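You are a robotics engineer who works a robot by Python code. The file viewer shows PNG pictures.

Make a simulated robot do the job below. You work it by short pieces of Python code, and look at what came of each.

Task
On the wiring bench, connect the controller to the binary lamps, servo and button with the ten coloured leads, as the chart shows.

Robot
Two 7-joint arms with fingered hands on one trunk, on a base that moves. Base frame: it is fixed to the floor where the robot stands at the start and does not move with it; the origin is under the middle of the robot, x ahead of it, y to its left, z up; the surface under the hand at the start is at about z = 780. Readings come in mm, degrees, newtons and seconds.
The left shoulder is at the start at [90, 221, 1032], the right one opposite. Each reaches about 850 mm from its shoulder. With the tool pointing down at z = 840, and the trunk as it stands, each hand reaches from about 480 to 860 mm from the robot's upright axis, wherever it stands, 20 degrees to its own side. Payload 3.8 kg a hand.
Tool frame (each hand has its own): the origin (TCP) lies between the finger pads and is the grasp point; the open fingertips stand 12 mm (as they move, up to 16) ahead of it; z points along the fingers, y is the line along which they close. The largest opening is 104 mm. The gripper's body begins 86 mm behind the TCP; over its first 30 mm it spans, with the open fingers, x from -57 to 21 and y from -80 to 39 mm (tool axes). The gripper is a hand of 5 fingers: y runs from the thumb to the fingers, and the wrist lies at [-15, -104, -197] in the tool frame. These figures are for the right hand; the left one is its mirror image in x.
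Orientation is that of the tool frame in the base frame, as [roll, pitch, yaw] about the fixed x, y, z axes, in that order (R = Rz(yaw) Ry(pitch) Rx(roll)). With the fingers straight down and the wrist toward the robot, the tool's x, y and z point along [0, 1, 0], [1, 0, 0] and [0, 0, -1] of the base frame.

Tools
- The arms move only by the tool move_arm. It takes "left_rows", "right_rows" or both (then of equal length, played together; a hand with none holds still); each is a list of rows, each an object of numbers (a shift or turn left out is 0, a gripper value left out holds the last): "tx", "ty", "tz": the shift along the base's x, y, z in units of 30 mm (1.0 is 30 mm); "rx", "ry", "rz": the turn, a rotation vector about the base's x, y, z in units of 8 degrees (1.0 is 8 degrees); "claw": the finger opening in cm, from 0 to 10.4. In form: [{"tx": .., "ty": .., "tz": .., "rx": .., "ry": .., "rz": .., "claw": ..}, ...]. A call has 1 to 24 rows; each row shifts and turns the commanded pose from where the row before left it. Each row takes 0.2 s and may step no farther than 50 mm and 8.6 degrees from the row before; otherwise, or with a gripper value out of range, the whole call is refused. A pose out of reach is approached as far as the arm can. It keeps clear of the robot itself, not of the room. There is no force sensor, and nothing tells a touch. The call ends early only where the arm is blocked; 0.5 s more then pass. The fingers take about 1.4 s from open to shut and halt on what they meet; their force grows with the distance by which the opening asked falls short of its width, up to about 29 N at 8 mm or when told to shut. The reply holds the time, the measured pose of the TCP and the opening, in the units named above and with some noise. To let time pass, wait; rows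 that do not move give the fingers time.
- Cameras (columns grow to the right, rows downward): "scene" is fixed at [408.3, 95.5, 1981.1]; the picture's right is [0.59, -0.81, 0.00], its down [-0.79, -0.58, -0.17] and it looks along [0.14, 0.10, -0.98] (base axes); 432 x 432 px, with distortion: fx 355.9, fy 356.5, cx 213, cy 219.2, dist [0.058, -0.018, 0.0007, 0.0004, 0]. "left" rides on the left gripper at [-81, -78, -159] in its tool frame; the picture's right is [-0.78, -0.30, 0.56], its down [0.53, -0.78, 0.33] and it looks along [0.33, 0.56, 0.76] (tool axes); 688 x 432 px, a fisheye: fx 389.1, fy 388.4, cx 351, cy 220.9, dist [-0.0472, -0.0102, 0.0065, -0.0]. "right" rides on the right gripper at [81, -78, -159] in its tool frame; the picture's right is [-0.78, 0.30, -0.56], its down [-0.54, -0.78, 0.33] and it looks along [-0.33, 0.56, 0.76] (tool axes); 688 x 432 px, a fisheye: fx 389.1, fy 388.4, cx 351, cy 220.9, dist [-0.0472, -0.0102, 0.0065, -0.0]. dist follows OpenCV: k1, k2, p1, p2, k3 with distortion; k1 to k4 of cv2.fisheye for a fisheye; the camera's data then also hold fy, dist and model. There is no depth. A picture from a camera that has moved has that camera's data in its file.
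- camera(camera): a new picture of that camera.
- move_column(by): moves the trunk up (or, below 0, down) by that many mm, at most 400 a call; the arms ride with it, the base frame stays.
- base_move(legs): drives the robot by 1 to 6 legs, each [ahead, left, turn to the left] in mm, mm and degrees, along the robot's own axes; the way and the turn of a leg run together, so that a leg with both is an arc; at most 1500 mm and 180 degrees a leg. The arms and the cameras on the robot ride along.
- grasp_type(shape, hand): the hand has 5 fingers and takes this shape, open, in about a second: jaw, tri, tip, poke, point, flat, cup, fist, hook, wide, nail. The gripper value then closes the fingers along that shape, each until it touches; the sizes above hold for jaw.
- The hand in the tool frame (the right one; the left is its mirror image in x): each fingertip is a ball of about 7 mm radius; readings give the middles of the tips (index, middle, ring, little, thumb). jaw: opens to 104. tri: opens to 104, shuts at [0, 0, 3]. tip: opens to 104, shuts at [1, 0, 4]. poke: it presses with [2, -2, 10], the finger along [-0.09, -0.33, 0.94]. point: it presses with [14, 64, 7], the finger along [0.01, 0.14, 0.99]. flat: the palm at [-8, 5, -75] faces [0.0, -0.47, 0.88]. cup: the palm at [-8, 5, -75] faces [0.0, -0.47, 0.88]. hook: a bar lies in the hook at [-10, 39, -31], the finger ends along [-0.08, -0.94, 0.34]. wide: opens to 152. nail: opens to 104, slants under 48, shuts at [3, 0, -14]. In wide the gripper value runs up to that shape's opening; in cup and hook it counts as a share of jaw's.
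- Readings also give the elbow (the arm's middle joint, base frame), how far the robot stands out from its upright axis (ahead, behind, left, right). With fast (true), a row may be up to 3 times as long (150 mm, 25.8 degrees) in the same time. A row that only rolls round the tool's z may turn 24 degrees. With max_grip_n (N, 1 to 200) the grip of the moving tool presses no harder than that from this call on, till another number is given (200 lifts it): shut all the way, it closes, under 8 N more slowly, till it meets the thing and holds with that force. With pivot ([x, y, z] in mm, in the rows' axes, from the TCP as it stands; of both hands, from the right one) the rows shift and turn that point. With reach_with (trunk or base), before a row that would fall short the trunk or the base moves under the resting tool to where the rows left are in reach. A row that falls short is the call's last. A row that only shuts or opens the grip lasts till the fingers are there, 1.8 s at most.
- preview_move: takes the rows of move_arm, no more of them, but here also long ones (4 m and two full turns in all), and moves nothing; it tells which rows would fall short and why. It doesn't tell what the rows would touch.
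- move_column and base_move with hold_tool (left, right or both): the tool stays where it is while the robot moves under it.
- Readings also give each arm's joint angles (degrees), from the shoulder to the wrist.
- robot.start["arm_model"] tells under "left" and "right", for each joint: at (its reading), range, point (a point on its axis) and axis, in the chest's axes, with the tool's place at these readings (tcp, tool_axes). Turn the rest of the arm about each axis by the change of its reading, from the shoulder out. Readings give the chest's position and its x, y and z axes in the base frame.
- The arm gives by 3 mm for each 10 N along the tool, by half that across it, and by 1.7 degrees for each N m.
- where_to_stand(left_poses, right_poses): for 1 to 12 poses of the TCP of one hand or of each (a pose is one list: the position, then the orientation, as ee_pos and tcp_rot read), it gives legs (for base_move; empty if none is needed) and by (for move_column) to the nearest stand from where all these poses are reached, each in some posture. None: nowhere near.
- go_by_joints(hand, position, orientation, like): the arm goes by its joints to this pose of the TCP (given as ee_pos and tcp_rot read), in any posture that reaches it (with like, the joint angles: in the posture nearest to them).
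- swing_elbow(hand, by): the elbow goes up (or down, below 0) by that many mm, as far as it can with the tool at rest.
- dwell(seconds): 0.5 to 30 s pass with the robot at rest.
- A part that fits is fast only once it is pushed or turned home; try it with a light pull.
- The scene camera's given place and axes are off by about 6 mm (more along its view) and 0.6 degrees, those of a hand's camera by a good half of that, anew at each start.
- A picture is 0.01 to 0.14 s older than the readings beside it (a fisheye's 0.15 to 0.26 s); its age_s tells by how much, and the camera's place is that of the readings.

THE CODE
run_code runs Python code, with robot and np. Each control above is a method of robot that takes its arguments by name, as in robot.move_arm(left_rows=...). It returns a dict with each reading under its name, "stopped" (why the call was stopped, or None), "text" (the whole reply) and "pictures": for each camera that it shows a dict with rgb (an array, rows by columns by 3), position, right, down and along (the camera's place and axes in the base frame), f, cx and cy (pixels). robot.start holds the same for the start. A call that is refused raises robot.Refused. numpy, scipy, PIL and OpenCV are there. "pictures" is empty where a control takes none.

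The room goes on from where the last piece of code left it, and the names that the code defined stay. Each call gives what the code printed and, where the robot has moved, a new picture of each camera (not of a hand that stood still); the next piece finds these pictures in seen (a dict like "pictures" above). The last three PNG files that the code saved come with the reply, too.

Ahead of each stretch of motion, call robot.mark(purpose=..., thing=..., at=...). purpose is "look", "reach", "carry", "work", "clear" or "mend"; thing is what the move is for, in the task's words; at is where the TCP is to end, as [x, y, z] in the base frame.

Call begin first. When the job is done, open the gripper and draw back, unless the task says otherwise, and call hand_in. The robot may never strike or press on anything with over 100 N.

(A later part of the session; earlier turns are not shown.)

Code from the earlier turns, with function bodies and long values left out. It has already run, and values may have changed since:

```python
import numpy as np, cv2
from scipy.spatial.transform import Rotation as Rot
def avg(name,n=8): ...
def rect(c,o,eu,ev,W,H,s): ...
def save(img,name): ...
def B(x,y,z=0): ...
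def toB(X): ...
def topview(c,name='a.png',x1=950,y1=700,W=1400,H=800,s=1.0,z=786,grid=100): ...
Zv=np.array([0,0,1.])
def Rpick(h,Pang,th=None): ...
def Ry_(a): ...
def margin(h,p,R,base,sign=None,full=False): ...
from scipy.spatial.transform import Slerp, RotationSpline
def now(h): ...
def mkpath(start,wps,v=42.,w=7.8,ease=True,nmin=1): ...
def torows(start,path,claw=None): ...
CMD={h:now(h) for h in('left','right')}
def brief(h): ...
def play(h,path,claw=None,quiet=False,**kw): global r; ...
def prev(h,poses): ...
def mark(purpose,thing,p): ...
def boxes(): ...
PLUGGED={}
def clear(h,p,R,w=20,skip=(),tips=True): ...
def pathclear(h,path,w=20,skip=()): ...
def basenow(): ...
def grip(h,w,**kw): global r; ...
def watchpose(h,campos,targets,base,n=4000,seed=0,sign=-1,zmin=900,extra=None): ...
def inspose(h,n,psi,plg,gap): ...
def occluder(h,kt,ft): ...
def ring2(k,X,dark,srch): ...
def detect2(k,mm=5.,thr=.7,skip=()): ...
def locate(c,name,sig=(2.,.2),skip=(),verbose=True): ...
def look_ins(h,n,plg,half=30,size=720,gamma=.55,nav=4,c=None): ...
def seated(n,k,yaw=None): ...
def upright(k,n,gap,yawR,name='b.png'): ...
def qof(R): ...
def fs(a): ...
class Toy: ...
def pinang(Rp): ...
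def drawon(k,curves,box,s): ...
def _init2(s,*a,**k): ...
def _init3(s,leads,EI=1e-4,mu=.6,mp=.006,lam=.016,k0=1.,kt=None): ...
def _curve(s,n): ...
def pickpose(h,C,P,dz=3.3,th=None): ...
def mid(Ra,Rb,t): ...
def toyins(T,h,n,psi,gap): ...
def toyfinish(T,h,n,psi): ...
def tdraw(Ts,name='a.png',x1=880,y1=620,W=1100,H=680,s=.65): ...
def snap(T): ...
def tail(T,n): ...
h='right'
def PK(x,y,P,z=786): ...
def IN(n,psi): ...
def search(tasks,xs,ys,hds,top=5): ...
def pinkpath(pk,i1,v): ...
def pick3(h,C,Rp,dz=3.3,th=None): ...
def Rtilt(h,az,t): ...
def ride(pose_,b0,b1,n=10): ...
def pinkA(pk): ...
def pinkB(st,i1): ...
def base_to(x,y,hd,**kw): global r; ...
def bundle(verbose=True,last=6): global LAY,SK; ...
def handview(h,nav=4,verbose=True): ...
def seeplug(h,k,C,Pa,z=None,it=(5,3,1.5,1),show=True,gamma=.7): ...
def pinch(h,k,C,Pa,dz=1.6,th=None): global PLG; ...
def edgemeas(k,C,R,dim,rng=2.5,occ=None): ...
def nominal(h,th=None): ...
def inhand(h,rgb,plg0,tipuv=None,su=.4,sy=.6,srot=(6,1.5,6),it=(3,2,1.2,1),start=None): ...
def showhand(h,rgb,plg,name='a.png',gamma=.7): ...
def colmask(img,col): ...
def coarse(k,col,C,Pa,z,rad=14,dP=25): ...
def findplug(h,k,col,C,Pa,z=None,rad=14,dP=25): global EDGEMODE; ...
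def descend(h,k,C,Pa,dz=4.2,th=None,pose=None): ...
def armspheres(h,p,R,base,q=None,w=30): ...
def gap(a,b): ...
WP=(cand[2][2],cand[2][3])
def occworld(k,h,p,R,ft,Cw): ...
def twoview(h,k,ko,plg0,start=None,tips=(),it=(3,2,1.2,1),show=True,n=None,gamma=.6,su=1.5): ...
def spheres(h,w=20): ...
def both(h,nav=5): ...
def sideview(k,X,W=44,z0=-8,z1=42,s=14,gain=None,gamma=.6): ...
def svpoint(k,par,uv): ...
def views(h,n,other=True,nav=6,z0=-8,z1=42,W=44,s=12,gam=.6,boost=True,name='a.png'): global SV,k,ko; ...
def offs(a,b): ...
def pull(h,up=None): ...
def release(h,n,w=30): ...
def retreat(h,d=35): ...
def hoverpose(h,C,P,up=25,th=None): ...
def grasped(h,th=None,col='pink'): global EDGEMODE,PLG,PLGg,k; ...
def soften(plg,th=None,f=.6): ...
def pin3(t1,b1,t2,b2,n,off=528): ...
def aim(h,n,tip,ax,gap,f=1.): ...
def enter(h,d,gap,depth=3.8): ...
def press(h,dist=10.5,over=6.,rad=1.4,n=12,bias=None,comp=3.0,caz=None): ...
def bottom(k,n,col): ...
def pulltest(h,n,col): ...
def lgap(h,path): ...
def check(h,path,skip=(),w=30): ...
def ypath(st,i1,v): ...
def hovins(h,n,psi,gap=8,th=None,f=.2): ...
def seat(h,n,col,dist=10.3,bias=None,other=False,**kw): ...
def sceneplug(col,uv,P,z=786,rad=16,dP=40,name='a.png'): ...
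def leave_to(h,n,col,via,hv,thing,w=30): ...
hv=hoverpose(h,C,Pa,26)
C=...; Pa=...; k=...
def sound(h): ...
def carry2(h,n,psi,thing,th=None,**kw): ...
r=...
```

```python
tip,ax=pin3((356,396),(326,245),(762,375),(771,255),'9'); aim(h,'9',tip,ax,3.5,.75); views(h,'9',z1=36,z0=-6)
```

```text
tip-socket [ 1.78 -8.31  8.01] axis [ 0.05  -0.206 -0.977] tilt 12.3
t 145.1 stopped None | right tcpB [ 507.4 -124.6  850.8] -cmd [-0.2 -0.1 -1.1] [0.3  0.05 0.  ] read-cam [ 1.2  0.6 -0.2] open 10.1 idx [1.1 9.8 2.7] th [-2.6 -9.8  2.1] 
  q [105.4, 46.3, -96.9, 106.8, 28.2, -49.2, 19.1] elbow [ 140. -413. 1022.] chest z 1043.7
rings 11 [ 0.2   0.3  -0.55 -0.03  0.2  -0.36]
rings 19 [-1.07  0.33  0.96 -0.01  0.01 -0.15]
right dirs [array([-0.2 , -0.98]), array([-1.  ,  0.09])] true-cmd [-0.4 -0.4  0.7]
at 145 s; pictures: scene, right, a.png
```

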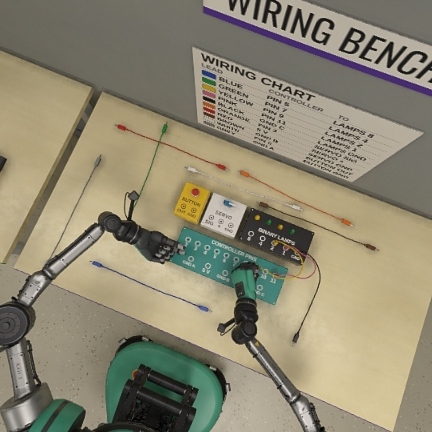

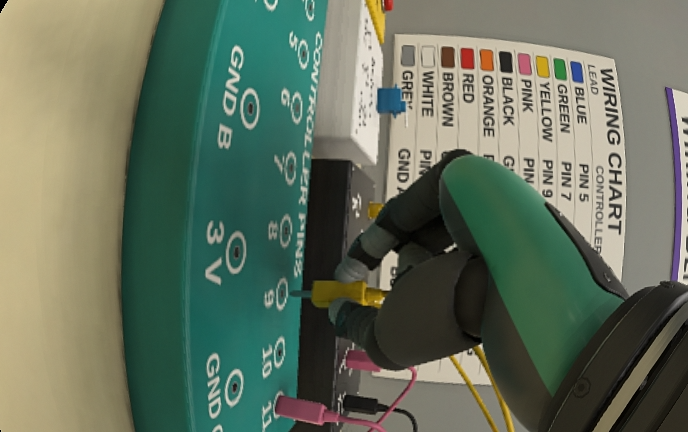

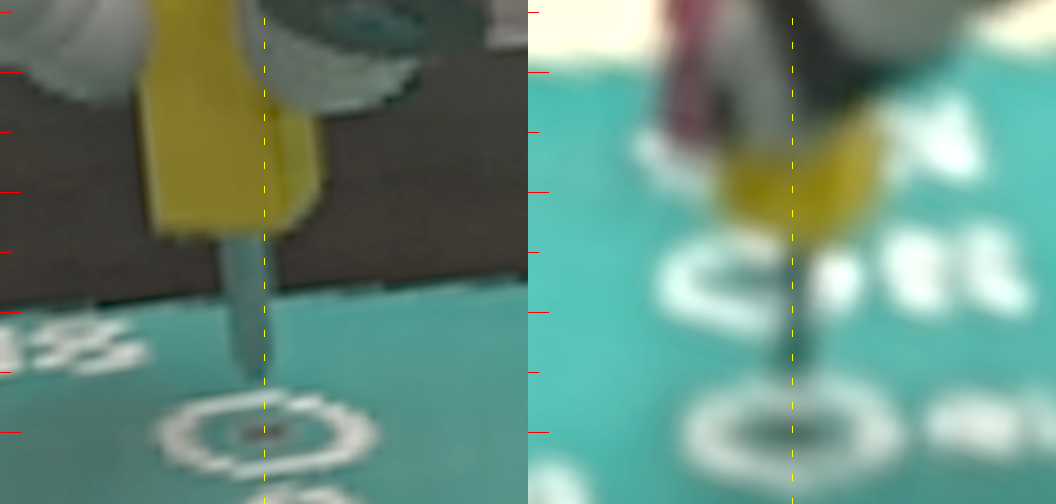

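```python
def bottom(k,n,col,z=5):
    d=SK[n]-k['position']; d[2]=0; d/=np.linalg.norm(d); rt=np.cross(d,Zv)
    im=rect(k,SK[n]-rt*5+Zv*z,rt,-Zv,3,z+5,10).astype(float).mean(1); m=colmask(im[:,None].astype(np.uint8),col)[:,0]; i=0
    while i<len(m)-1 and m[i]: i+=1
    return round(z-i/10,1)
def plugin(h,n,col,a,b,gap,lean=0.,lean2=0.,other=True,**kw):
    "a,b: tip offsets in the two views; lean: how far the pinch stands right of the tip in the own view"
    mark('work',f'{col} lead, plug into socket {n}',CMD[h][0]-Zv*(gap+14)); rt=SV[0][2]; bias=-offs(lean,lean2) if len(SV)>1 else -rt*lean
    enter(h,-offs(a,b) if len(SV)>1 else -rt*a,gap,4.2); views(h,n,other=other,z1=36,z0=-6,name='c.png'); e=bottom(k,n,col,17); print('after entry, lower edge',e)
    if not 7<e<11.6: return False
    return seat(h,n,col,dist=e+.5,bias=bias,**kw)
ok=plugin(h,'9','yellow',-0.8,0.2,4.0,lean=-2.2); print(ok)
```

```text
t 146.1 stopped None | right tcpB [ 506.1 -126.3  842.5] -cmd [-1.6 -1.1 -1.2] [ 0.3  -0.09  0.13] read-cam [2.1 0.9 1.9] open 10.1 idx [1.1 9.8 2.7] th [-2.6 -9.8  2.1] 
  q [104.4, 46.4, -97.0, 106.7, 26.8, -48.8, 19.8] elbow [ 143. -415. 1021.] chest z 1043.8
rings 10 [ 1.13 -0.31 -0.37  0.05  0.19  0.17]
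rings 18 [-1.21  0.26  0.81 -0.02  0.03 -0.14]
right dirs [array([-0.19, -0.98]), array([-1.  ,  0.09])] true-cmd [-0.8  0.   1.1]
after entry, lower edge 10.0
t 148.7 stopped None | right tcpB [ 505.6 -128.9  832.3] -cmd [-1.   1.4  5.1] [ 0.41 -0.48  0.24] read-cam [ 1.3 -0.9  0.4] open 10.1 idx [ 0.4 11.3  3.1] th [-3.5 -9.7  2.4] 
  q [102.5, 47.0, -96.9, 106.7, 24.1, -47.8, 20.8] elbow [ 137. -420. 1012.] chest z 1044.5
rings 8 [ 3.18 -0.1  -0.4   0.21  0.37  0.27]
right dirs [array([-0.17, -0.98])] true-cmd [0.1 1.8 6.7]
lower edge -0.1
t 149.5 stopped None | right tcpB [ 506.5 -130.6  834.4] -cmd [-0.7 -2.4 -2.8] [0.35 0.15 0.05] read-cam [ 1.1  0.6 -0.6] open 9.9 idx [ 1.3 10.3  2.5] th [ -1.2 -10.4   1.7] 
  q [103.0, 46.9, -96.7, 106.5, 25.8, -48.2, 19.8] elbow [ 142. -417. 1015.] chest z 1043.6
rings 8 [-2.11  0.14  0.01  0.22  0.31  0.18]
right dirs [array([-0.17, -0.98])] true-cmd [-0.4 -0.7 -2.6]
lower edge pressed / pulled -0.1 -1.0
False
at 150 s; pictures: scene, right, c.png, b.png
```

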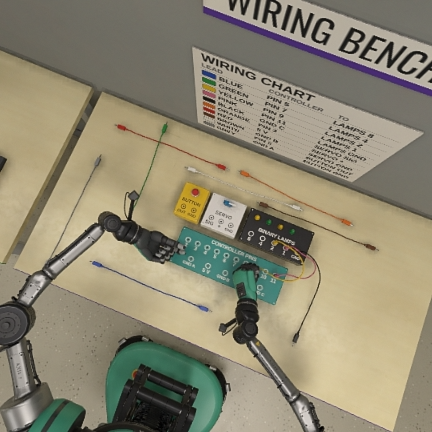

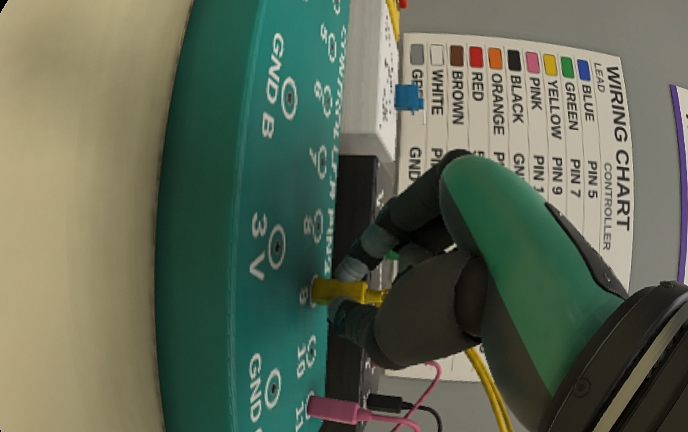

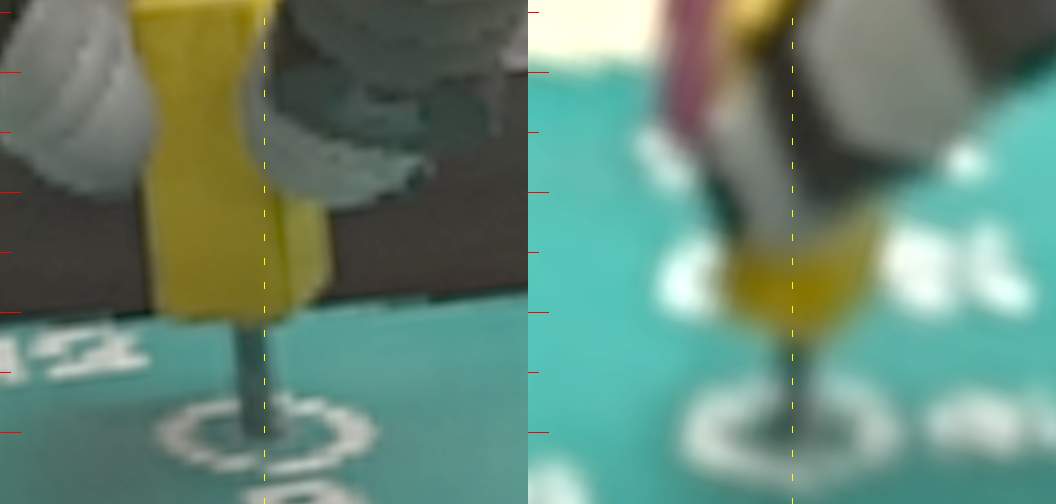

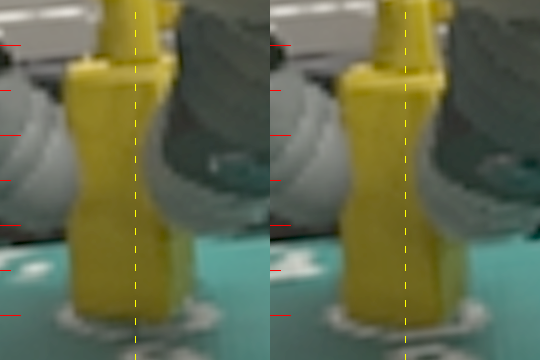

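```python
def pulltest(h,n,col):
    b0=bottom(k,n,col); a0=sideview(k,SK[n],30,-5,35,9)[0]; pull(h); views(h,n,other=False,name='b.png',s=9); b1=bottom(k,n,col)
    save(np.hstack([a0,sideview(k,SK[n],30,-5,35,9)[0]]),'b.png'); print('lower edge pressed / pulled',b0,b1); return b1<b0+.6 and b1<0
C,Pa=sceneplug('black',B(358,-332,786),177,name=None); hv=hoverpose(h,C,Pa,26)
if leave_to(h,'9','yellow',[(B(385,-150,895),.35),(hv[0]+B(-20,30,45),.9)],hv,'black lead, second plug'):
    k=handview(h); C,Pa=findplug(h,k,'black',C,Pa); print(clear(h,*pickpose(h,C,Pa,4),30,tips=False)[:2]); prev(h,[pickpose(h,C,Pa,2)])
```

```text
scene plug [ 356. -332.  786.] 174.5
rows 14 clear (25.3, 'ctrl', 5, 0) other arm 140 margin 7
every row is in reach
t 151.1 stopped None | right tcpB [ 505.6 -130.3  835.3] -cmd [-1.5 -2.2 -1.9] [ 0.27 -0.01  0.09] read-cam [2.9 0.7 1.2] open 31.7 idx [ 0.4 22.2  3.9] th [ -1.4 -22.1   1.7] 
  q [103.1, 46.8, -96.7, 106.6, 25.7, -48.3, 19.8] elbow [ 141. -417. 1019.] chest z 1043.8
t 154.4 stopped None | right tcpB [ 358.5 -340.7  816.6] -cmd [-1.9 -1.4 -1.1] [ 0.38 -0.18 -0.08] read-cam [2.1 1.3 1. ] open 32.0 idx [ 0.4 22.2  3.9] th [ -0.1 -21.7   2.9] 
  q [99.9, 41.9, -90.9, 36.8, 132.6, -112.7, -71.4] elbow [ 156. -395. 1006.] chest z 1044.1
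rings 16 [-1.57  0.07  1.16  0.63  0.17  0.24]
plug [ 354.8 -331.9  174.9] [0.14 0.07 0.66] 0.27 44
[(9.2, 'table', 15), (66.1, 'ctrl', 13)]
every row is in reach
at 154 s; pictures: scene, right, a.png
```

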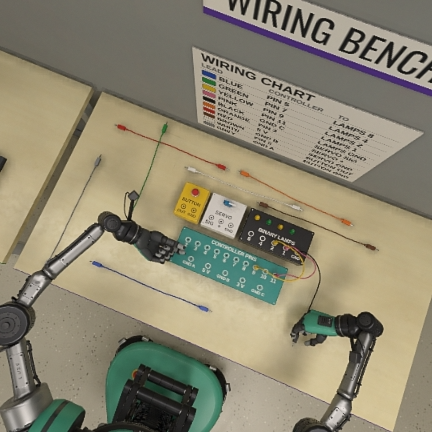

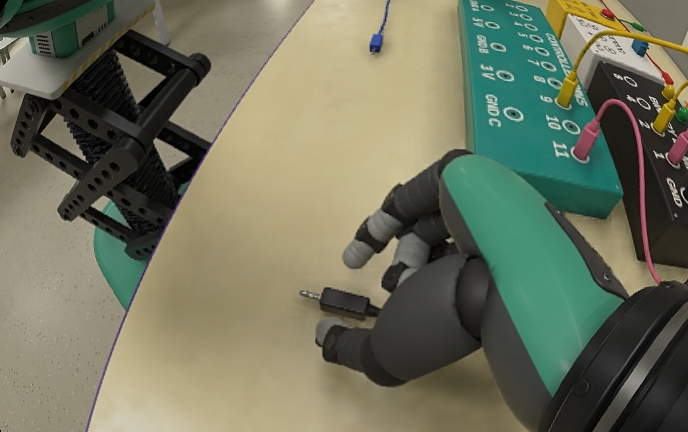

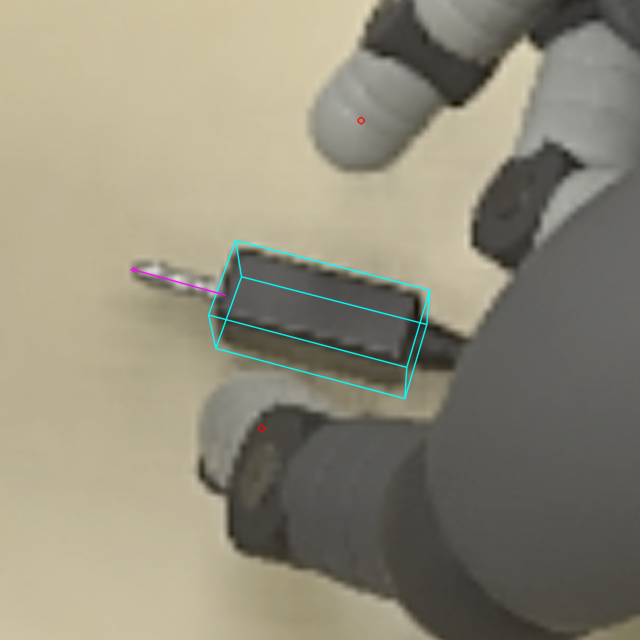

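```python
descend(h,k,C,Pa); grip(h,0,max_grip_n=20); grasped(h,None,'black')
if sound(h): carry2(h,'GC',150,'black lead, second plug to GND C')
```

```text
t 155.9 stopped None | right tcpB [ 362.4 -334.8  791.5] -cmd [-0.6 -1.2 -1. ] [ 0.29 -0.1  -0.16] read-cam [2.1 1.7 0.5] open 31.7 idx [ 0.4 22.2  3.9] th [ -0.1 -21.7   2.9] 
  q [97.6, 38.9, -90.8, 33.1, 130.8, -111.7, -74.1] elbow [ 162. -386.  995.] chest z 1044.1
t 157.1 stopped None | right tcpB [ 362.4 -334.8  791.4] -cmd [-0.6 -1.3 -1.1] [ 0.27 -0.08 -0.18] read-cam [2.1 1.7 0.4] open 15.2 idx [0.7 9.6 3.2] th [  1.  -11.1   0.5] 
  q [97.5, 38.9, -90.8, 33.2, 130.8, -111.6, -74.1] elbow [ 162. -386.  995.] chest z 1044.1
rings 13 [-1.1  -0.04  1.77  0.26  0.22  0.08]
inhand [ 1.6 -0.6 -0.  -4.   0.   1.6] res 0.25 39
plug [ 354.8 -331.8  785.1] tips z 788.6 791.1
sound True [-0.3 20.7  2.7]
rows 12 clear (31.9, 'ctrl', 0, 11) other arm 185 margin 23
every row is in reach
t 160.5 stopped None | right tcpB [ 452.4 -163.7  857. ] -cmd [-1.8 -1.4 -0.2] [ 0.11 -0.06  0.14] read-cam [ 2.8  0.6 -0.5] open 12.7 idx [ 2.2 11.   2.8] th [ -0.1 -10.4   0.4] 
  q [104.7, 58.3, -96.8, 121.5, 25.4, -51.9, 9.5] elbow [  98. -458. 1026.] chest z 1044.1
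rings 4 [ 0.51 -0.74 -0.89  0.07  0.07  0.09]
rings 18 [-1.21  0.33  1.16  0.01 -0.05 -0.13]
right dirs [array([-0.13, -0.99]), array([-0.98,  0.2 ])] true-cmd [-1.7  0.3  0.5]
at 160 s; pictures: scene, right, a.png
```

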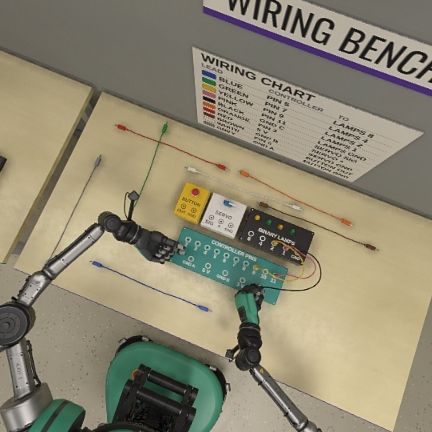

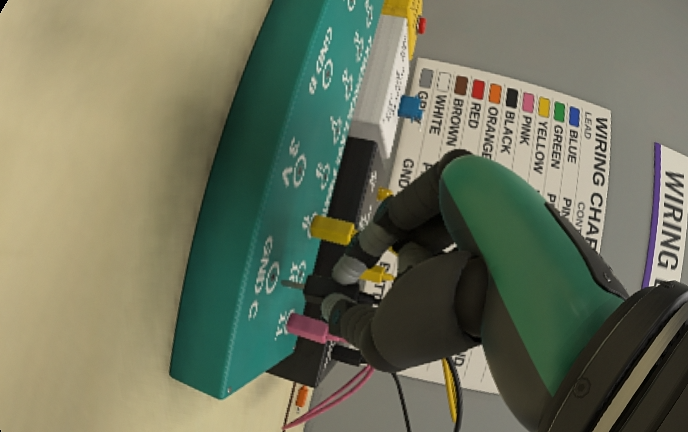

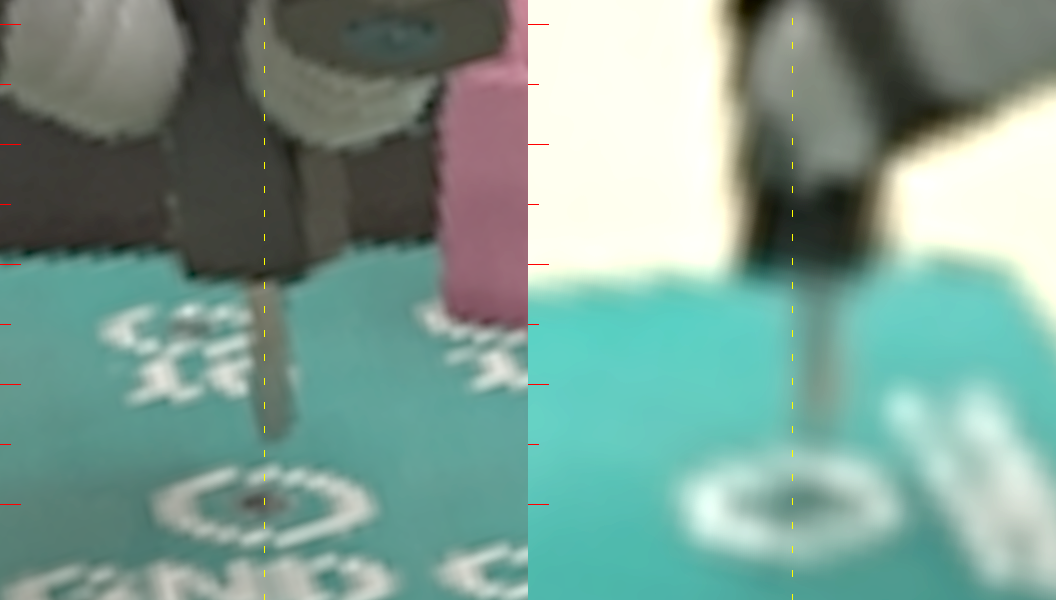

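```python
_cm=colmask
def colmask(img,col):
    if col=='black':
        f=img.astype(np.float32); return ((f.max(-1)<85)&(f[...,1]-f[...,0]<16)).astype(np.float32)
    return _cm(img,col)
ok=plugin(h,'GC','black',1.1,2.0,5.2,lean=-1.8,lean2=-.5); print(ok)
```

```text
t 161.5 stopped None | right tcpB [ 453.7 -163.3  847.5] -cmd [-2.7 -1.9 -0.3] [ 0.   -0.07  0.26] read-cam [3.2 0.1 0.3] open 12.7 idx [ 2.2 11.   2.8] th [ -0.1 -10.4   0.4] 
  q [103.4, 57.9, -97.0, 120.7, 23.7, -51.3, 10.2] elbow [  98. -455. 1020.] chest z 1044.1
rings 3 [ 1.84  0.   -0.4  -0.02  0.04  0.05]
rings 17 [-1.18 -0.15  1.17 -0.02 -0.05 -0.12]
right dirs [array([-0.13, -0.99]), array([-0.98,  0.2 ])] true-cmd [-1.4 -0.6  1.8]
after entry, lower edge 11.0
t 164.2 stopped None | right tcpB [ 453.5 -165.5  836.2] -cmd [-1.2  0.4  5.8] [ 0.15 -0.49  0.35] read-cam [ 1.4  0.7 -0.1] open 11.2 idx [ 2.2 11.   2.8] th [  0.7 -10.2   2.3] 
  q [103.5, 58.2, -99.2, 120.8, 20.7, -50.2, 12.6] elbow [  99. -458. 1019.] chest z 1042.4
rings 2 [ 3.88 -0.71 -0.97  0.06  0.04  0.07]
right dirs [array([-0.12, -0.99])] true-cmd [-1.   2.   6.7]
lower edge -2.6
t 165.1 stopped None | right tcpB [ 453.5 -164.7  837.5] -cmd [-1.7 -0.9 -2.8] [0.11 0.06 0.25] read-cam [1.4 0.8 0.9] open 11.2 idx [ 2.2 11.   2.8] th [ 2.1 -9.8  2.3] 
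  q [104.2, 58.2, -98.9, 120.9, 22.5, -50.6, 11.6] elbow [ 100. -456. 1018.] chest z 1042.4
rings 2 [-0.47 -0.63 -0.53  0.05 -0.02  0.02]
right dirs [array([-0.12, -0.99])] true-cmd [-1.5  0.2 -2. ]
lower edge pressed / pulled -2.6 -2.5
True
at 165 s; pictures: scene, right, c.png, b.png
```

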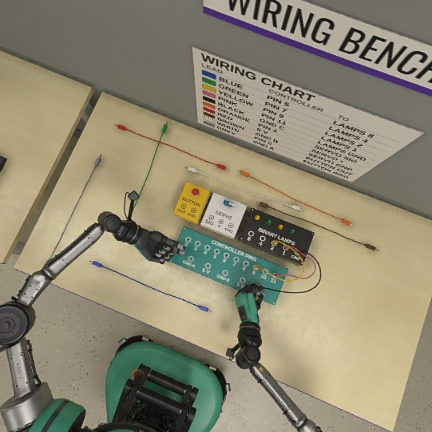

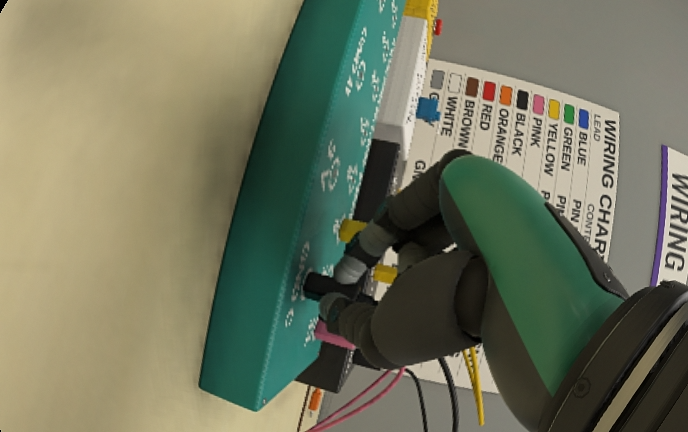

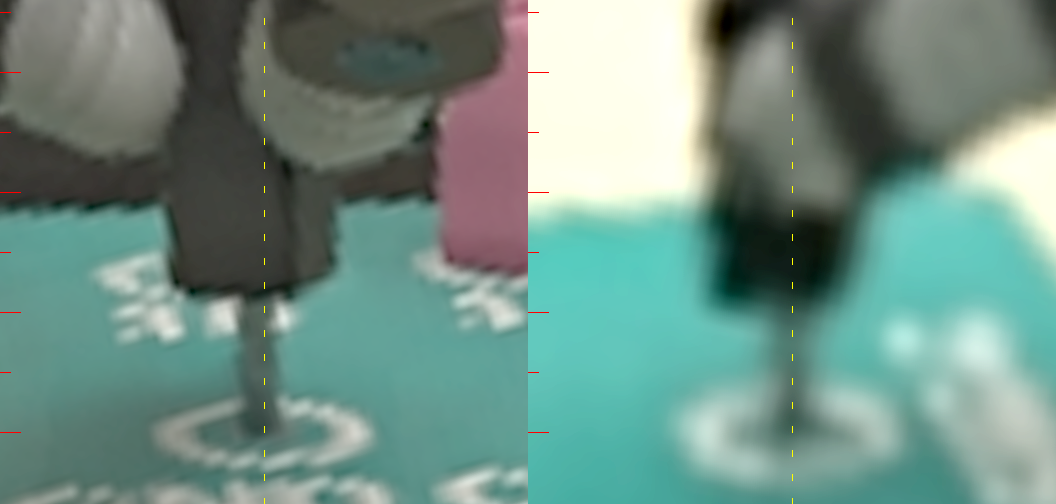

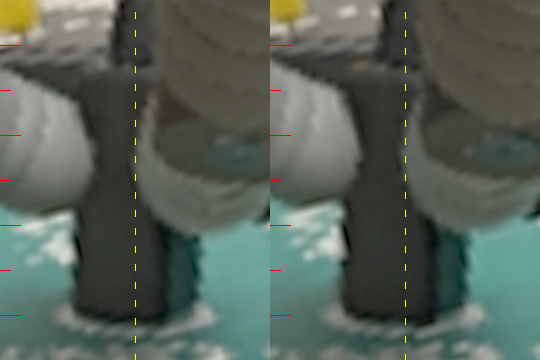

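```python
WP2=(WP[0]+B(10,45,0),WP[1])
tk={'grn':PK(466,322,183),'hang1':(B(470,330,1150),Rtilt(h,135,.5)),'hang2':(B(275,-75,1135),Rtilt(h,100,.55)),'L4':IN('L4',128),'gtail':PK(315,-150,175),'7':IN('7',145),'blue':PK(326,358,90),'L8':IN('L8',128),'btail':PK(330,-90,175),'5':IN('5',145)}
tk={k_:('right',v) for k_,v in tk.items()}; tk['watch']=('left',WP2)
search(tk,(-170,-150,-130,-110,-90),(80,120,160,200),(0,8,16),6)
search({k_:tk[k_] for k_ in('grn','hang1','hang2','L4','gtail','7','watch')},(-150,-130,-110),(80,120,160,200),(0,8,16),3)
search({k_:tk[k_] for k_ in('blue','L8','btail','5','watch')},(-190,-170,-150),(80,120,160,200),(0,8,16),3)
```

```text
['grn', 'hang1', 'hang2', 'L4', 'gtail', '7', 'blue', 'L8', 'btail', '5', 'watch']
(9, (-110, 200, 16), [25, 28, 17, 33, 19, 12, 9, 32, 23, 10, 29])
(6, (-90, 160, 16), [29, 27, 14, 27, 23, 6, 13, 27, 27, 6, 37])
(6, (-90, 200, 16), [30, 27, 15, 29, 20, 8, 6, 27, 24, 6, 33])
(-99, (-170, 80, 0), [-99, -99, 15, 55, 22, 38, 21, 49, 25, 43, 36])
(-99, (-170, 80, 8), [-99, -99, 20, 55, 24, 30, 32, 52, 27, 34, 33])
(-99, (-170, 80, 16), [-99, -99, 22, 47, 25, 23, 38, 49, 28, 27, 22])
['grn', 'hang1', 'hang2', 'L4', 'gtail', '7', 'watch']
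(12, (-110, 200, 16), [25, 28, 17, 33, 19, 12, 29])
(-99, (-150, 80, 0), [-99, -99, 16, 55, 24, 33, 37])
(-99, (-150, 80, 8), [-99, -99, 21, 50, 25, 26, 35])
['blue', 'L8', 'btail', '5', 'watch']
(29, (-150, 80, 8), [32, 50, 29, 30, 35])
(27, (-170, 80, 8), [32, 52, 27, 34, 33])
(26, (-150, 120, 8), [35, 50, 26, 27, 37])
at 165 s; pictures: none, as the robot has not moved
```

```python
def stretch(st,path,n):
    Ps=np.array([st[0]]+[x[0] for x in path]); S=Slerp(np.arange(len(Ps)),Rot.from_matrix([st[1]]+[x[1] for x in path])); t=np.linspace(0,len(path),n+1)[1:]
    return list(zip(np.array([np.interp(t,np.arange(len(Ps)),Ps[:,j]) for j in range(3)]).T,S(t).as_matrix()))
def smooth(st,path,m=6):
    "moving average over one swing of the hanging lead"
    L=[st]*(m-1)+list(path)+[path[-1]]*(m-1)
    return [(np.mean([x[0] for x in L[i:i+m]],0),Rot.from_matrix([x[1] for x in L[i:i+m]]).mean().as_matrix()) for i in range(len(L)-m+1)]
def play2(pr,pl,cr=None,cl=None,**kw):
    global r
    n=max(len(pr),len(pl)); pr=pr+[pr[-1]]*(n-len(pr)); pl=pl+[pl[-1]]*(n-len(pl))
    rr=torows(CMD['right'],pr,cr); rl=torows(CMD['left'],pl,cl); kk=int(np.ceil(n/24)); m=int(np.ceil(n/kk))
    for i in range(0,n,m):
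        r=robot.move_arm(right_rows=rr[i:i+m],left_rows=rl[i:i+m],**kw); j=min(i+m,n)-1; CMD['right']=pr[j]; CMD['left']=pl[j]
        if r['stopped'] or 'short' in r['text']:
            print('!!',r['text'])
            for hh in CMD: CMD[hh]=now(hh)
            return False
    brief('right'); brief('left'); return True
def gap2(pr,pl,base):
    n=max(len(pr),len(pl)); pr=pr+[pr[-1]]*(n-len(pr)); pl=pl+[pl[-1]]*(n-len(pl))
    return [int(gap(armspheres('right',*a,base),armspheres('left',*b,base))) for a,b in zip(pr,pl)]
bA=(-115,210,16); bn=basenow()
park=(WP[0]+B(-90,110,90),WP[1]); parkA=ride(park,bn,bA)[-1]; print(toB(parkA[0]).round(0))
def gpath(pk,i1):
    Ra=Rtilt(h,100,.55)
    a=mkpath(pk,[(pk[0]+B(8,0,50),pk[1]),(B(500,322,1020),Rtilt(h,160,.3)),(B(470,310,1145),Rtilt(h,130,.5)),(B(330,150,1148),Rtilt(h,110,.55)),(B(268,-70,1140),Ra)],v=42,ease=False)
    a=a[:3]+smooth(a[2],a[3:]); b=[(B(268,-72,z),Ra) for z in(1134,1128,1121,1112,1100)]
    c=mkpath(b[-1],[(B(295,-85,1040),Rtilt(h,100,.6)),(B(420,-70,940),mid(Rtilt(h,100,.6),i1[1],.6)),(i1[0]+B(-45,25,10),i1[1]),i1],v=40)
    return a+b+c
out=[]
for kw in(dict(EI=1.1e-4,k0=1.1,mu=.35,mp=.004),dict(EI=1.1e-4,k0=1.1)):
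    T=Toy({'green':(466,322,183),'red':(792,481,90)},**kw); T.wait(.3); pk=pickpose(h,B(466,322,786),183); T.grab('greenA',h,*pk); tr=[]
    i1=toyins(T,h,'L4',128,8); path=gpath(pk,i1)
    for i in range(0,len(path),5): T.run(path[i:i+5]); tr+=snap(T)
    T.wait(.5); tr+=snap(T); print(len(path),tail(T,'greenB'),tail(T,'redA'),tail(T,'redB')); out.append(tr)
print([int(margin(h,p,R,bA,-1)) for p,R in path]); print(gap2(path,[parkA],bA)); tdraw(out)
```

```text
[ 354.  571. 1017.]
44 (array([ 321., -121.,  787.]), np.float64(150.0), np.float64(-0.0)) (array([792., 479., 786.]), np.float64(82.0), np.float64(0.0)) (array([792., 100., 786.]), np.float64(276.0), np.float64(0.0))
44 (array([333., -97., 786.]), np.float64(135.0), np.float64(-0.0)) (array([792., 480., 786.]), np.float64(83.0), np.float64(0.0)) (array([792., 100., 786.]), np.float64(273.0), np.float64(0.0))
[21, 27, 33, 34, 36, 37, 39, 42, 41, 38, 34, 31, 27, 22, 19, 15, 15, 18, 21, 21, 19, 18, 17, 18, 18, 18, 17, 16, 14, 13, 10, 8, 3, 0, -2, -3, -1, 0, 5, 10, 16, 23, 31, 34]
[260, 250, 245, 244, 244, 245, 244, 245, 249, 256, 264, 274, 286, 301, 319, 322, 322, 322, 322, 322, 322, 322, 322, 322, 322, 322, 322, 322, 322, 322, 322, 322, 322, 322, 322, 296, 322, 322, 322, 322, 322, 322, 322, 322]
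at 165 s; pictures: a.png
```

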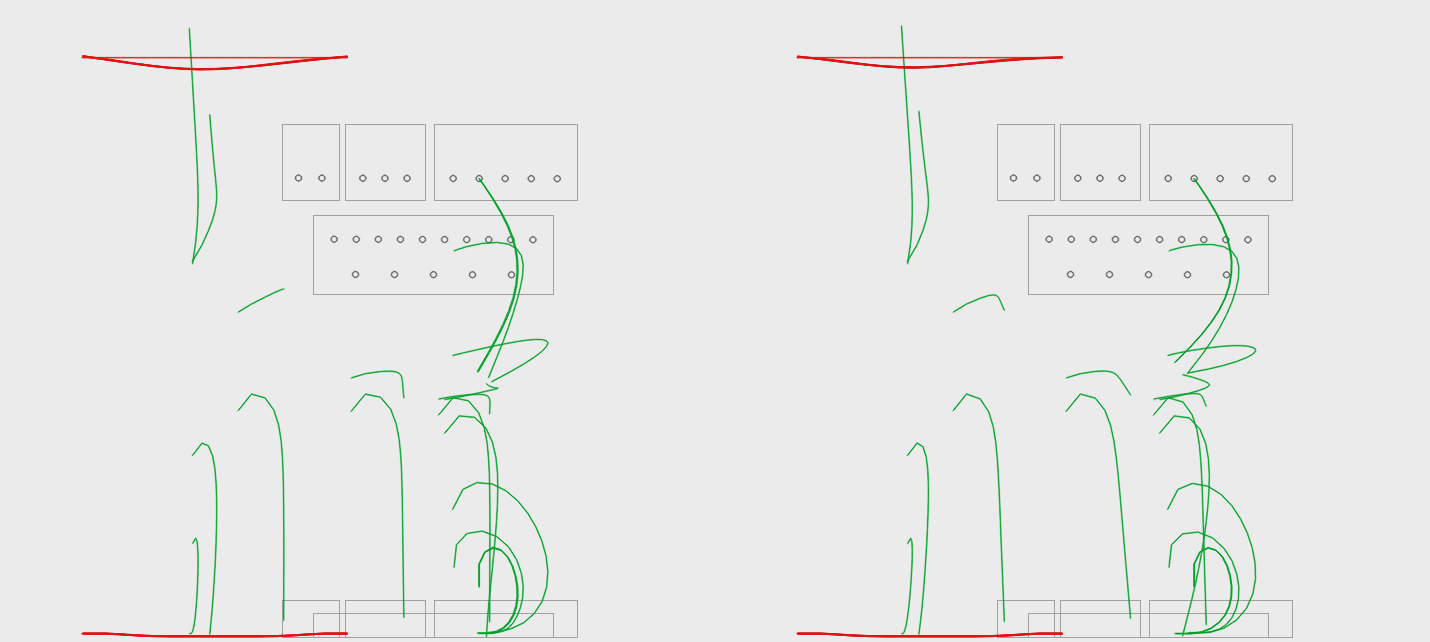

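```python
_boxes=boxes
def boxes_toy():
    b=_boxes()
    for n in list(PLUGGED)+['GC']: s=toB(SK[n]); b['p'+n]=(tuple(s-[6,6,0]),tuple(s+[6,6,28])); b['c'+n]=(tuple(s-[2,2,0]),tuple(s+[2,2,62]))
    return b
def mktoy(leads,**kw):
    global boxes
    boxes=boxes_toy
    try: return Toy(leads,**kw)
    finally: boxes=_boxes
bB=(-160,85,6)
def gA(pk): return mkpath(pk,[(pk[0]+B(8,0,50),pk[1]),(B(500,322,1020),Rtilt(h,160,.3)),(B(440,320,1148),Rtilt(h,120,.55))],v=40)
def gB(st,i1,lx,ly):
    Ra=Rtilt(h,100,.55); a=smooth(st,mkpath(st,[(B(lx,ly,1140),Ra)],v=45,ease=False),5); b=[(B(lx,ly,z),Ra) for z in(1133,1126,1117,1105)]
    c=mkpath(b[-1],[(B(lx+25,ly+5,1045),Rtilt(h,100,.65)),(B(430,ly+45,940),mid(Rtilt(h,100,.65),i1[1],.7)),(i1[0]+B(-45,20,10),i1[1]),i1],v=40)
    return a+b+c
out=[]
for lx,ly,psi in((275,-130,120),(275,-170,120)):
  for kw in(dict(EI=1.1e-4,k0=1.1,mu=.35,mp=.004),dict(EI=1.1e-4,k0=1.1)):
    T=mktoy({'green':(466,322,183)},**kw); T.wait(.3); pk=pickpose(h,B(466,322,786),183); T.grab('greenA',h,*pk); tr=[]
    i1=toyins(T,h,'L4',psi,8); pa=gA(pk); pr=ride(pa[-1],bA,bB); pb=gB(pr[-1],i1,lx,ly); path=pa+pr+pb
    for i in range(0,len(path),5): T.run(path[i:i+5]); tr+=snap(T)
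    T.wait(.5); tr+=snap(T); print(len(path),tail(T,'greenB')); out.append(tr[-4:])
print([int(margin(h,p,R,bA,-1)) for p,R in pa],[int(margin(h,p,R,bB,-1)) for p,R in pb]); tdraw(out,x1=720,y1=300,W=750,H=520,s=.55)
```

```text
50 (array([ 311., -149.,  787.]), np.float64(164.0), np.float64(0.0))
50 (array([ 306., -199.,  786.]), np.float64(182.0), np.float64(-0.0))
52 (array([ 315., -189.,  788.]), np.float64(172.0), np.float64(-0.0))
52 (array([ 303., -208.,  786.]), np.float64(188.0), np.float64(-0.0))
[23, 22, 29, 34, 37, 39, 43, 41, 38, 34, 30, 26, 23, 21] [22, 20, 20, 18, 15, 17, 22, 24, 25, 26, 26, 24, 23, 22, 19, 17, 12, 10, 10, 11, 15, 19, 25, 31, 37, 41, 46, 47]
at 165 s; pictures: a.png
```

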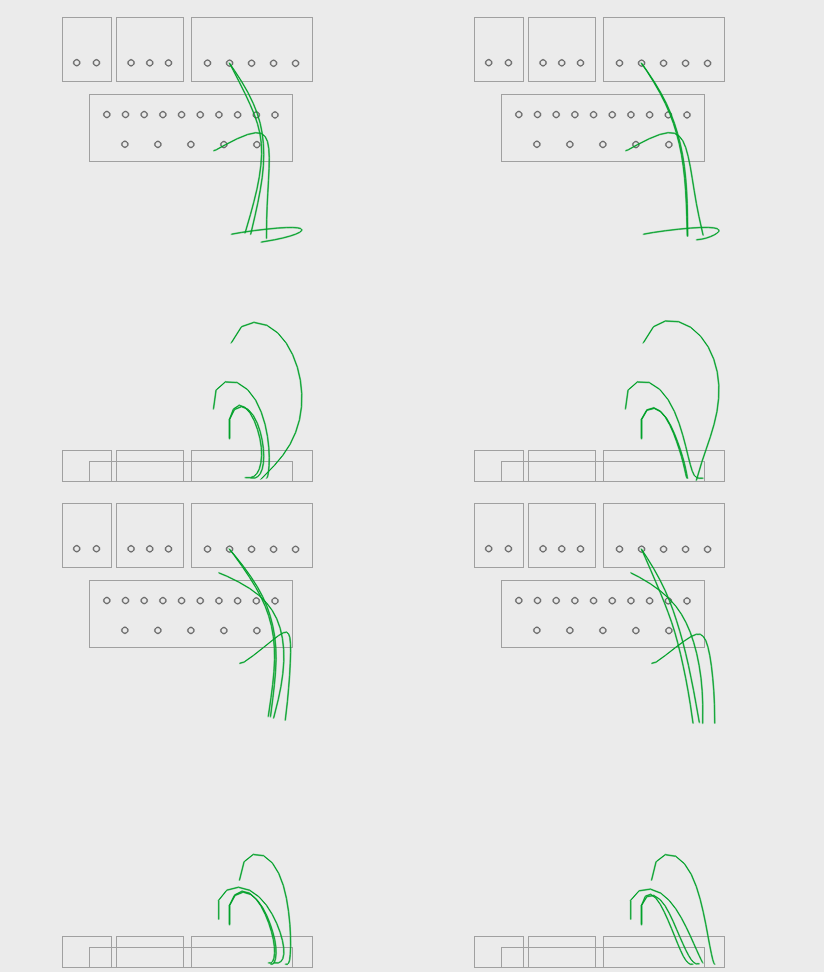

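```python
import inspect
sc=avg('scene',8); topview(sc,'a.png',x1=950,y1=700,W=1400,H=800,s=1.0)
```

```text
at 165 s; pictures: a.png
```

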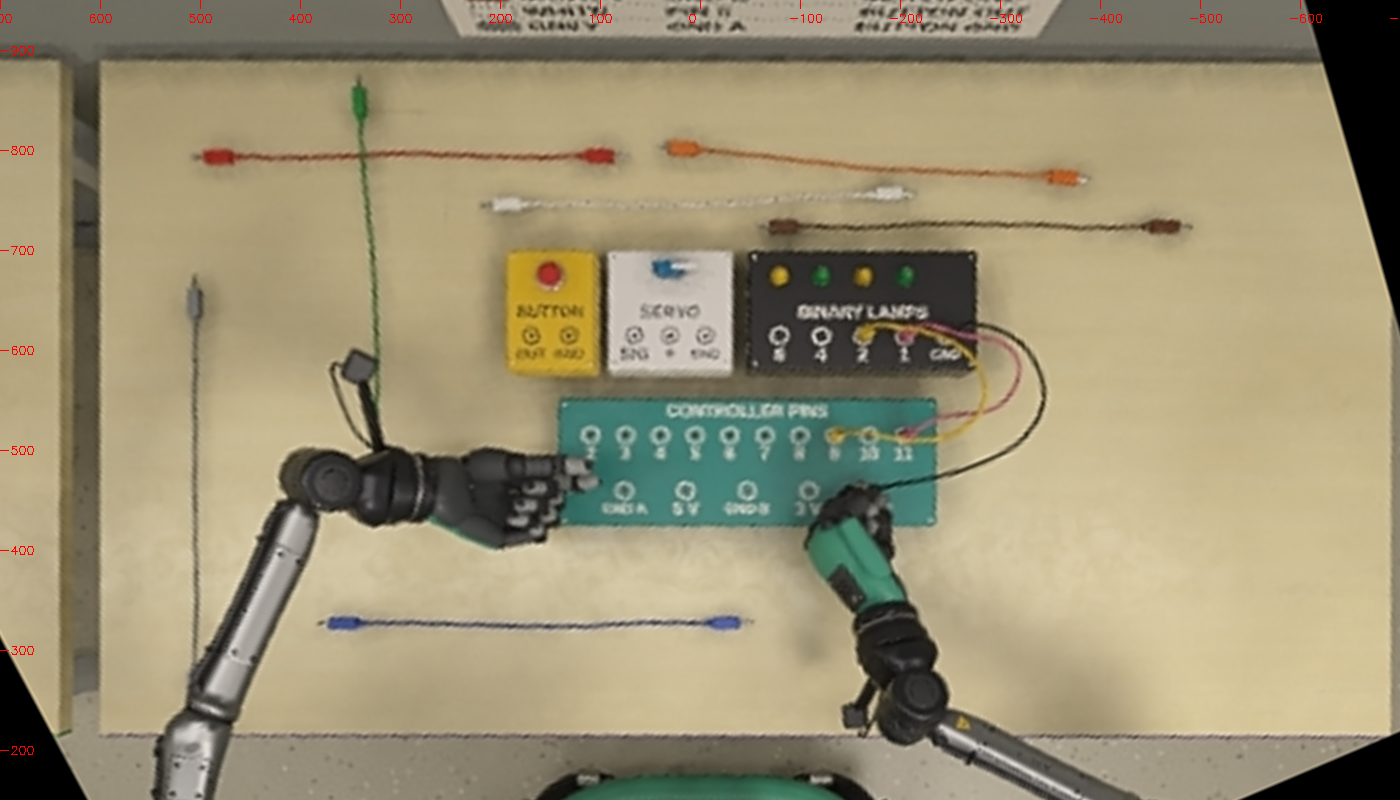

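```python
kl=avg('left',4); save(kl['rgb'],'a.png')
print(np.round(spheres('right',30),0))
print(r['text'])
for nm,hh,x,y,P in [('redL','right',792,481,90),('redR','left',793,102,270),('whiteL','right',744,192,90),('whiteR','left',757,-188,270),('orangeL','right',801,18,86),('orangeR','left',774,-362,266),('brownL','right',724,-83,90),('brownR','left',725,-463,270),('greyN','right',266,504,180),('greenN','right',466,322,183)]:
    p,R=pickpose(hh,B(x,y,786),P,4.2); print(nm,[c for c in clear(hh,p,R,30) if c[1]!='table'], 'wrist',toB(p+R@np.array([-15*(1 if hh=='right' else -1),-104,-197])).round())
```

```text
[[   1.   22.    3.    7.]
 [   2.   28.  -12.    8.]
 [   4.   36.  -28.    9.]
 [   7.   38.  -50.   10.]
 [   9.   33.  -72.   14.]
 [   0.  -22.    3.    7.]
 [   0.  -25.  -14.    9.]
 [   0.  -28.  -30.   11.]
 [   0.  -29.  -48.   15.]
 [   2.  -25.  -70.   19.]
 [   3.  -23.  -90.   22.]
 [ -10.   36.  -25.    8.]
 [ -10.   11.  -19.    8.]
 [ -28.   33.  -29.    8.]
 [ -26.    8.  -28.    8.]
 [ -43.   26.  -38.    8.]
 [ -39.    3.  -39.    7.]
 [ -46.   15.  -72.   12.]
 [ -28.   25.  -70.   14.]
 [ -10.   30.  -70.   14.]
 [ -17.    0.  -95.   36.]
 [ -15.  -35. -115.   40.]
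 [ -15.  -71. -153.   45.]
 [ -15. -104. -197.   48.]
 [ -15. -135. -235.   35.]
 [  85.  -85. -168.   22.]
 [  45.  -80. -165.   12.]]
clock: 165.1
left_ee_pos: [429.7, 217.6, 928.1]
left_tcp_rot: [-88.7, -13.6, -160.2]
left_opening: 35.2
left_shape: tip
left_fingertips: [[-0.6, 25.2, 4.2], [8.7, -4.4, -46.6], [25.0, -6.9, -54.8], [36.9, -7.2, -61.7], [0.5, -26.6, 3.1]]
left_joint angles: [-60.2, 136.7, 67.1, 68.7, 160.5, -70.1, 109.1]
left_elbow: [46.3, 422.7, 1075.1]
right_ee_pos: [481.6, -43.1, 838.4]
right_tcp_rot: [179.5, 53.9, 164.5]
right_opening: 11.2
right_shape: tip
right_fingertips: [[2.2, 11.0, 2.8], [-9.6, -2.0, -59.0], [-24.7, -4.3, -65.5], [-36.7, -4.8, -71.7], [2.1, -9.8, 2.3]]
right_joint angles: [104.2, 58.2, -98.9, 120.9, 22.5, -50.6, 11.6]
right_elbow: [212.6, -415.7, 1018.1]
right joints allow a turn about the tool's z of: [200.0, -210.0]
trunk travel left (down, up): [-124.0, 332.0]
robot x, y, heading: [-162.9, -47.8, 14.5]
stands out: [672.0, 342.0, 474.0, 521.0]
chest position: [-111.3, -33.0, 1042.4]
chest axes: [[0.928, 0.2407, -0.2844], [-0.2511, 0.968, -0.0002], [0.2752, 0.0716, 0.9587]]
redL [(45.5, 'wall', 3), (145.6, 'btn', 23)] wrist [689. 347. 942.]
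redR [(37.5, 'btn', 22), (43.5, 'knob', 22)] wrist [690. 236. 942.]
whiteL [(4.4, 'knob', 21), (5.8, 'btn', 21)] wrist [640.  58. 942.]
whiteR [(8.0, 'leds', 21), (13.1, 'lamps', 21)] wrist [654. -54. 942.]
orangeL [(23.5, 'leds', 22), (34.4, 'lamps', 22)] wrist [ 688. -108.  942.]
orangeR [(28.3, 'leds', 22), (29.8, 'lamps', 22)] wrist [ 680. -222.  942.]
brownL [(-15.7, 'leds', 21), (-7.5, 'lamps', 8)] wrist [ 620. -217.  942.]
brownR [(63.6, 'plugLG', 23), (67.6, 'lamps', 22)] wrist [ 622. -329.  942.]
greyN [(239.1, 'btn', 24), (245.6, 'ctrl', 23)] wrist [400. 401. 942.]
greenN [(55.7, 'btn', 22), (75.7, 'knob', 23)] wrist [605. 226. 942.]
at 165 s; pictures: a.png
```

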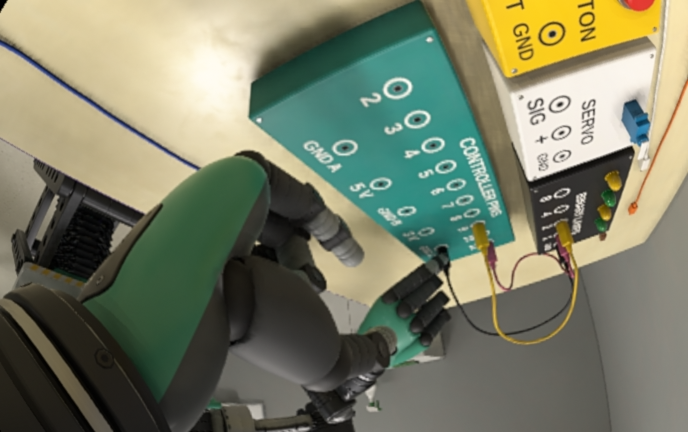

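```python
b0=basenow(); bA=(-115,210,16); bB=(-160,85,6)
park=(WP[0]+B(-90,110,90),WP[1])
Cg,Pg=B(466,322,786),183
hv=hoverpose(h,Cg,Pg,26)
rt=retreat(h)
up1=(B(400,-95,925),mid(rt[1],Rpick(h,167),.3))
pr=mkpath(CMD[h],[rt,up1]); pl=mkpath(CMD['left'],[park])
print(len(pr),len(pl)); pl=stretch(CMD['left'],pl,len(pr))
print('clear',pathclear(h,pr,30,skip=('GC',)),'gap',gap2(pr,pl,b0),[int(margin(h,p,R,b0,-1)) for p,R in pr])
o=robot.preview_move(right_rows=torows(CMD[h],pr),left_rows=torows(CMD['left'],pl)); print(o['text'][:400])
rr=ride(up1,b0,bA); rl=ride(park,b0,bA)
print([toB(p).round() for p,R in rr[::3]],pathclear(h,rr,30),pathclear('left',rl,30),toB(rl[-1][0]).round())
p2=mkpath(rr[-1],[(hv[0]+B(-10,-15,60),mid(rr[-1][1],hv[1],.85)),hv])
print(len(p2),pathclear(h,p2,30),[int(margin(h,p,R,bA,-1)) for p,R in p2],gap2(p2,[rl[-1]],bA))
pk=pickpose(h,Cg,Pg,4.2); pa=gA(pk); print([int(margin(h,p,R,bA,-1)) for p,R in pa],gap2(pa,[rl[-1]],bA))
```

```text
6 6
clear (27.3, 'ctrl', 0, 0) gap [193, 200, 208, 217, 228, 231] [20, 18, 19, 23, 28, 29]
every row is in reach
left fingertips at the last pose, as now bent (base frame): [[311.0, 294.0, 994.0], [291.0, 342.0, 1023.0], [275.0, 345.0, 1029.0], [262.0, 348.0, 1033.0], [321.0, 300.0, 1043.0]]
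right fingertips at the last pose, as now bent (base frame): [[413.0, 18.0, 920.0], [393.0, 12.0, 980.0], [404.0, 9.0, 994.0], [412.0, 7.0, 1004.0], [408.0, -1.0, 921.0]]
[array([402., -84., 925.]), array([425.,  38., 925.]), array([449., 201., 925.]), array([457., 282., 925.])] (98.0, 'ctrl', 0, 2) (187.1, 'table', 4, 0) [ 354.  571. 1017.]
10 (28.3, 'table', 5, 9) [32, 38, 44, 50, 45, 41, 36, 31, 26, 24] [233, 235, 238, 240, 242, 245, 248, 252, 263, 267]
[23, 22, 29, 34, 37, 39, 43, 41, 38, 34, 30, 26, 23, 21] [267, 256, 248, 244, 245, 246, 248, 251, 254, 257, 261, 264, 265, 266]
at 165 s; pictures: scene
```

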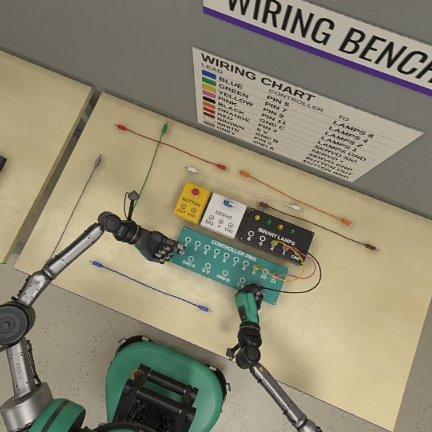

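```python
PLUGGED['GC']='black'; mark('clear','black lead, plug in socket GC',up1[0]); grip(h,30)
ok=play2(pr,pl)
if ok:
    mark('reach','green lead',pk[0]); base_to(*bA)
    st=CMD[h]; p2=mkpath(st,[(hv[0]+B(-10,-15,60),mid(st[1],hv[1],.85)),hv])
    if check(h,p2):
        play(h,p2); k=handview(h); C,Pa=findplug(h,k,'green',Cg,Pg); print(toB(C),Pa)
```

```text
t 166.6 stopped None | right tcpB [ 455.4 -166.9  839.5] -cmd [ 0.2 -3.  -0.8] [-0.02  0.04  0.21] read-cam [ 0.6  1.2 -0.4] open 30.5 idx [ 0.2 21.9  4.3] th [ -0.3 -23.    2.6] 
  q [104.2, 58.2, -98.9, 120.7, 22.5, -50.5, 11.5] elbow [  99. -459. 1018.] chest z 1042.6
t 168.4 stopped None | right tcpB [400.1 -97.6 924.1] -cmd [ 0.1 -2.6 -0.9] [ 0.19 -0.19  0.25] read-cam [-0.5  0.6 -0.5] open 30.2 idx [ 0.2 21.9  4.3] th [ -0.3 -23.    2.6] 
  q [116.7, 50.9, -88.3, 114.8, 75.9, -60.5, -5.1] elbow [ 125. -430. 1072.] chest z 1044.4
t 168.4 stopped None | left tcpB [ 381.8  211.5 1017.9] -cmd [0.9 0.5 0.9] [0.13 0.01 0.21] read-cam [ 0.2 -0.6 -0.6] open 35.2 idx [-0.6 25.2  4.2] th [  0.5 -26.6   3.1] 
  q [-43.8, 113.4, 64.8, 85.0, 155.6, -82.3, 116.3] elbow [  51.  475. 1089.] chest z 1044.4
base [-111.   215.2   16.1] None 170.7
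rows 10 clear (28.3, 'table', 5, 9) other arm 236 margin 25
every row is in reach
t 173.4 stopped None | right tcpB [473.3 315.5 819.4] -cmd [ 1.4 -0.   1.7] [ 0.04  0.11 -0.04] read-cam [ 1.8  1.2 -0.4] open 30.2 idx [ 0.2 21.9  4.3] th [ -0.3 -23.    2.6] 
  q [97.6, 14.8, -81.2, 33.6, 129.4, -92.8, -46.4] elbow [321.  58. 995.] chest z 1044.2
rings 0 [0. 0. 0. 0. 0. 0.]
plug [467.7 317.8 183.3] [0.13 0.05 0.47] 0.18 44
[467.65694306 317.77032838 786.        ] 183.28605382029212
at 173 s; pictures: scene, right, left, a.png
```

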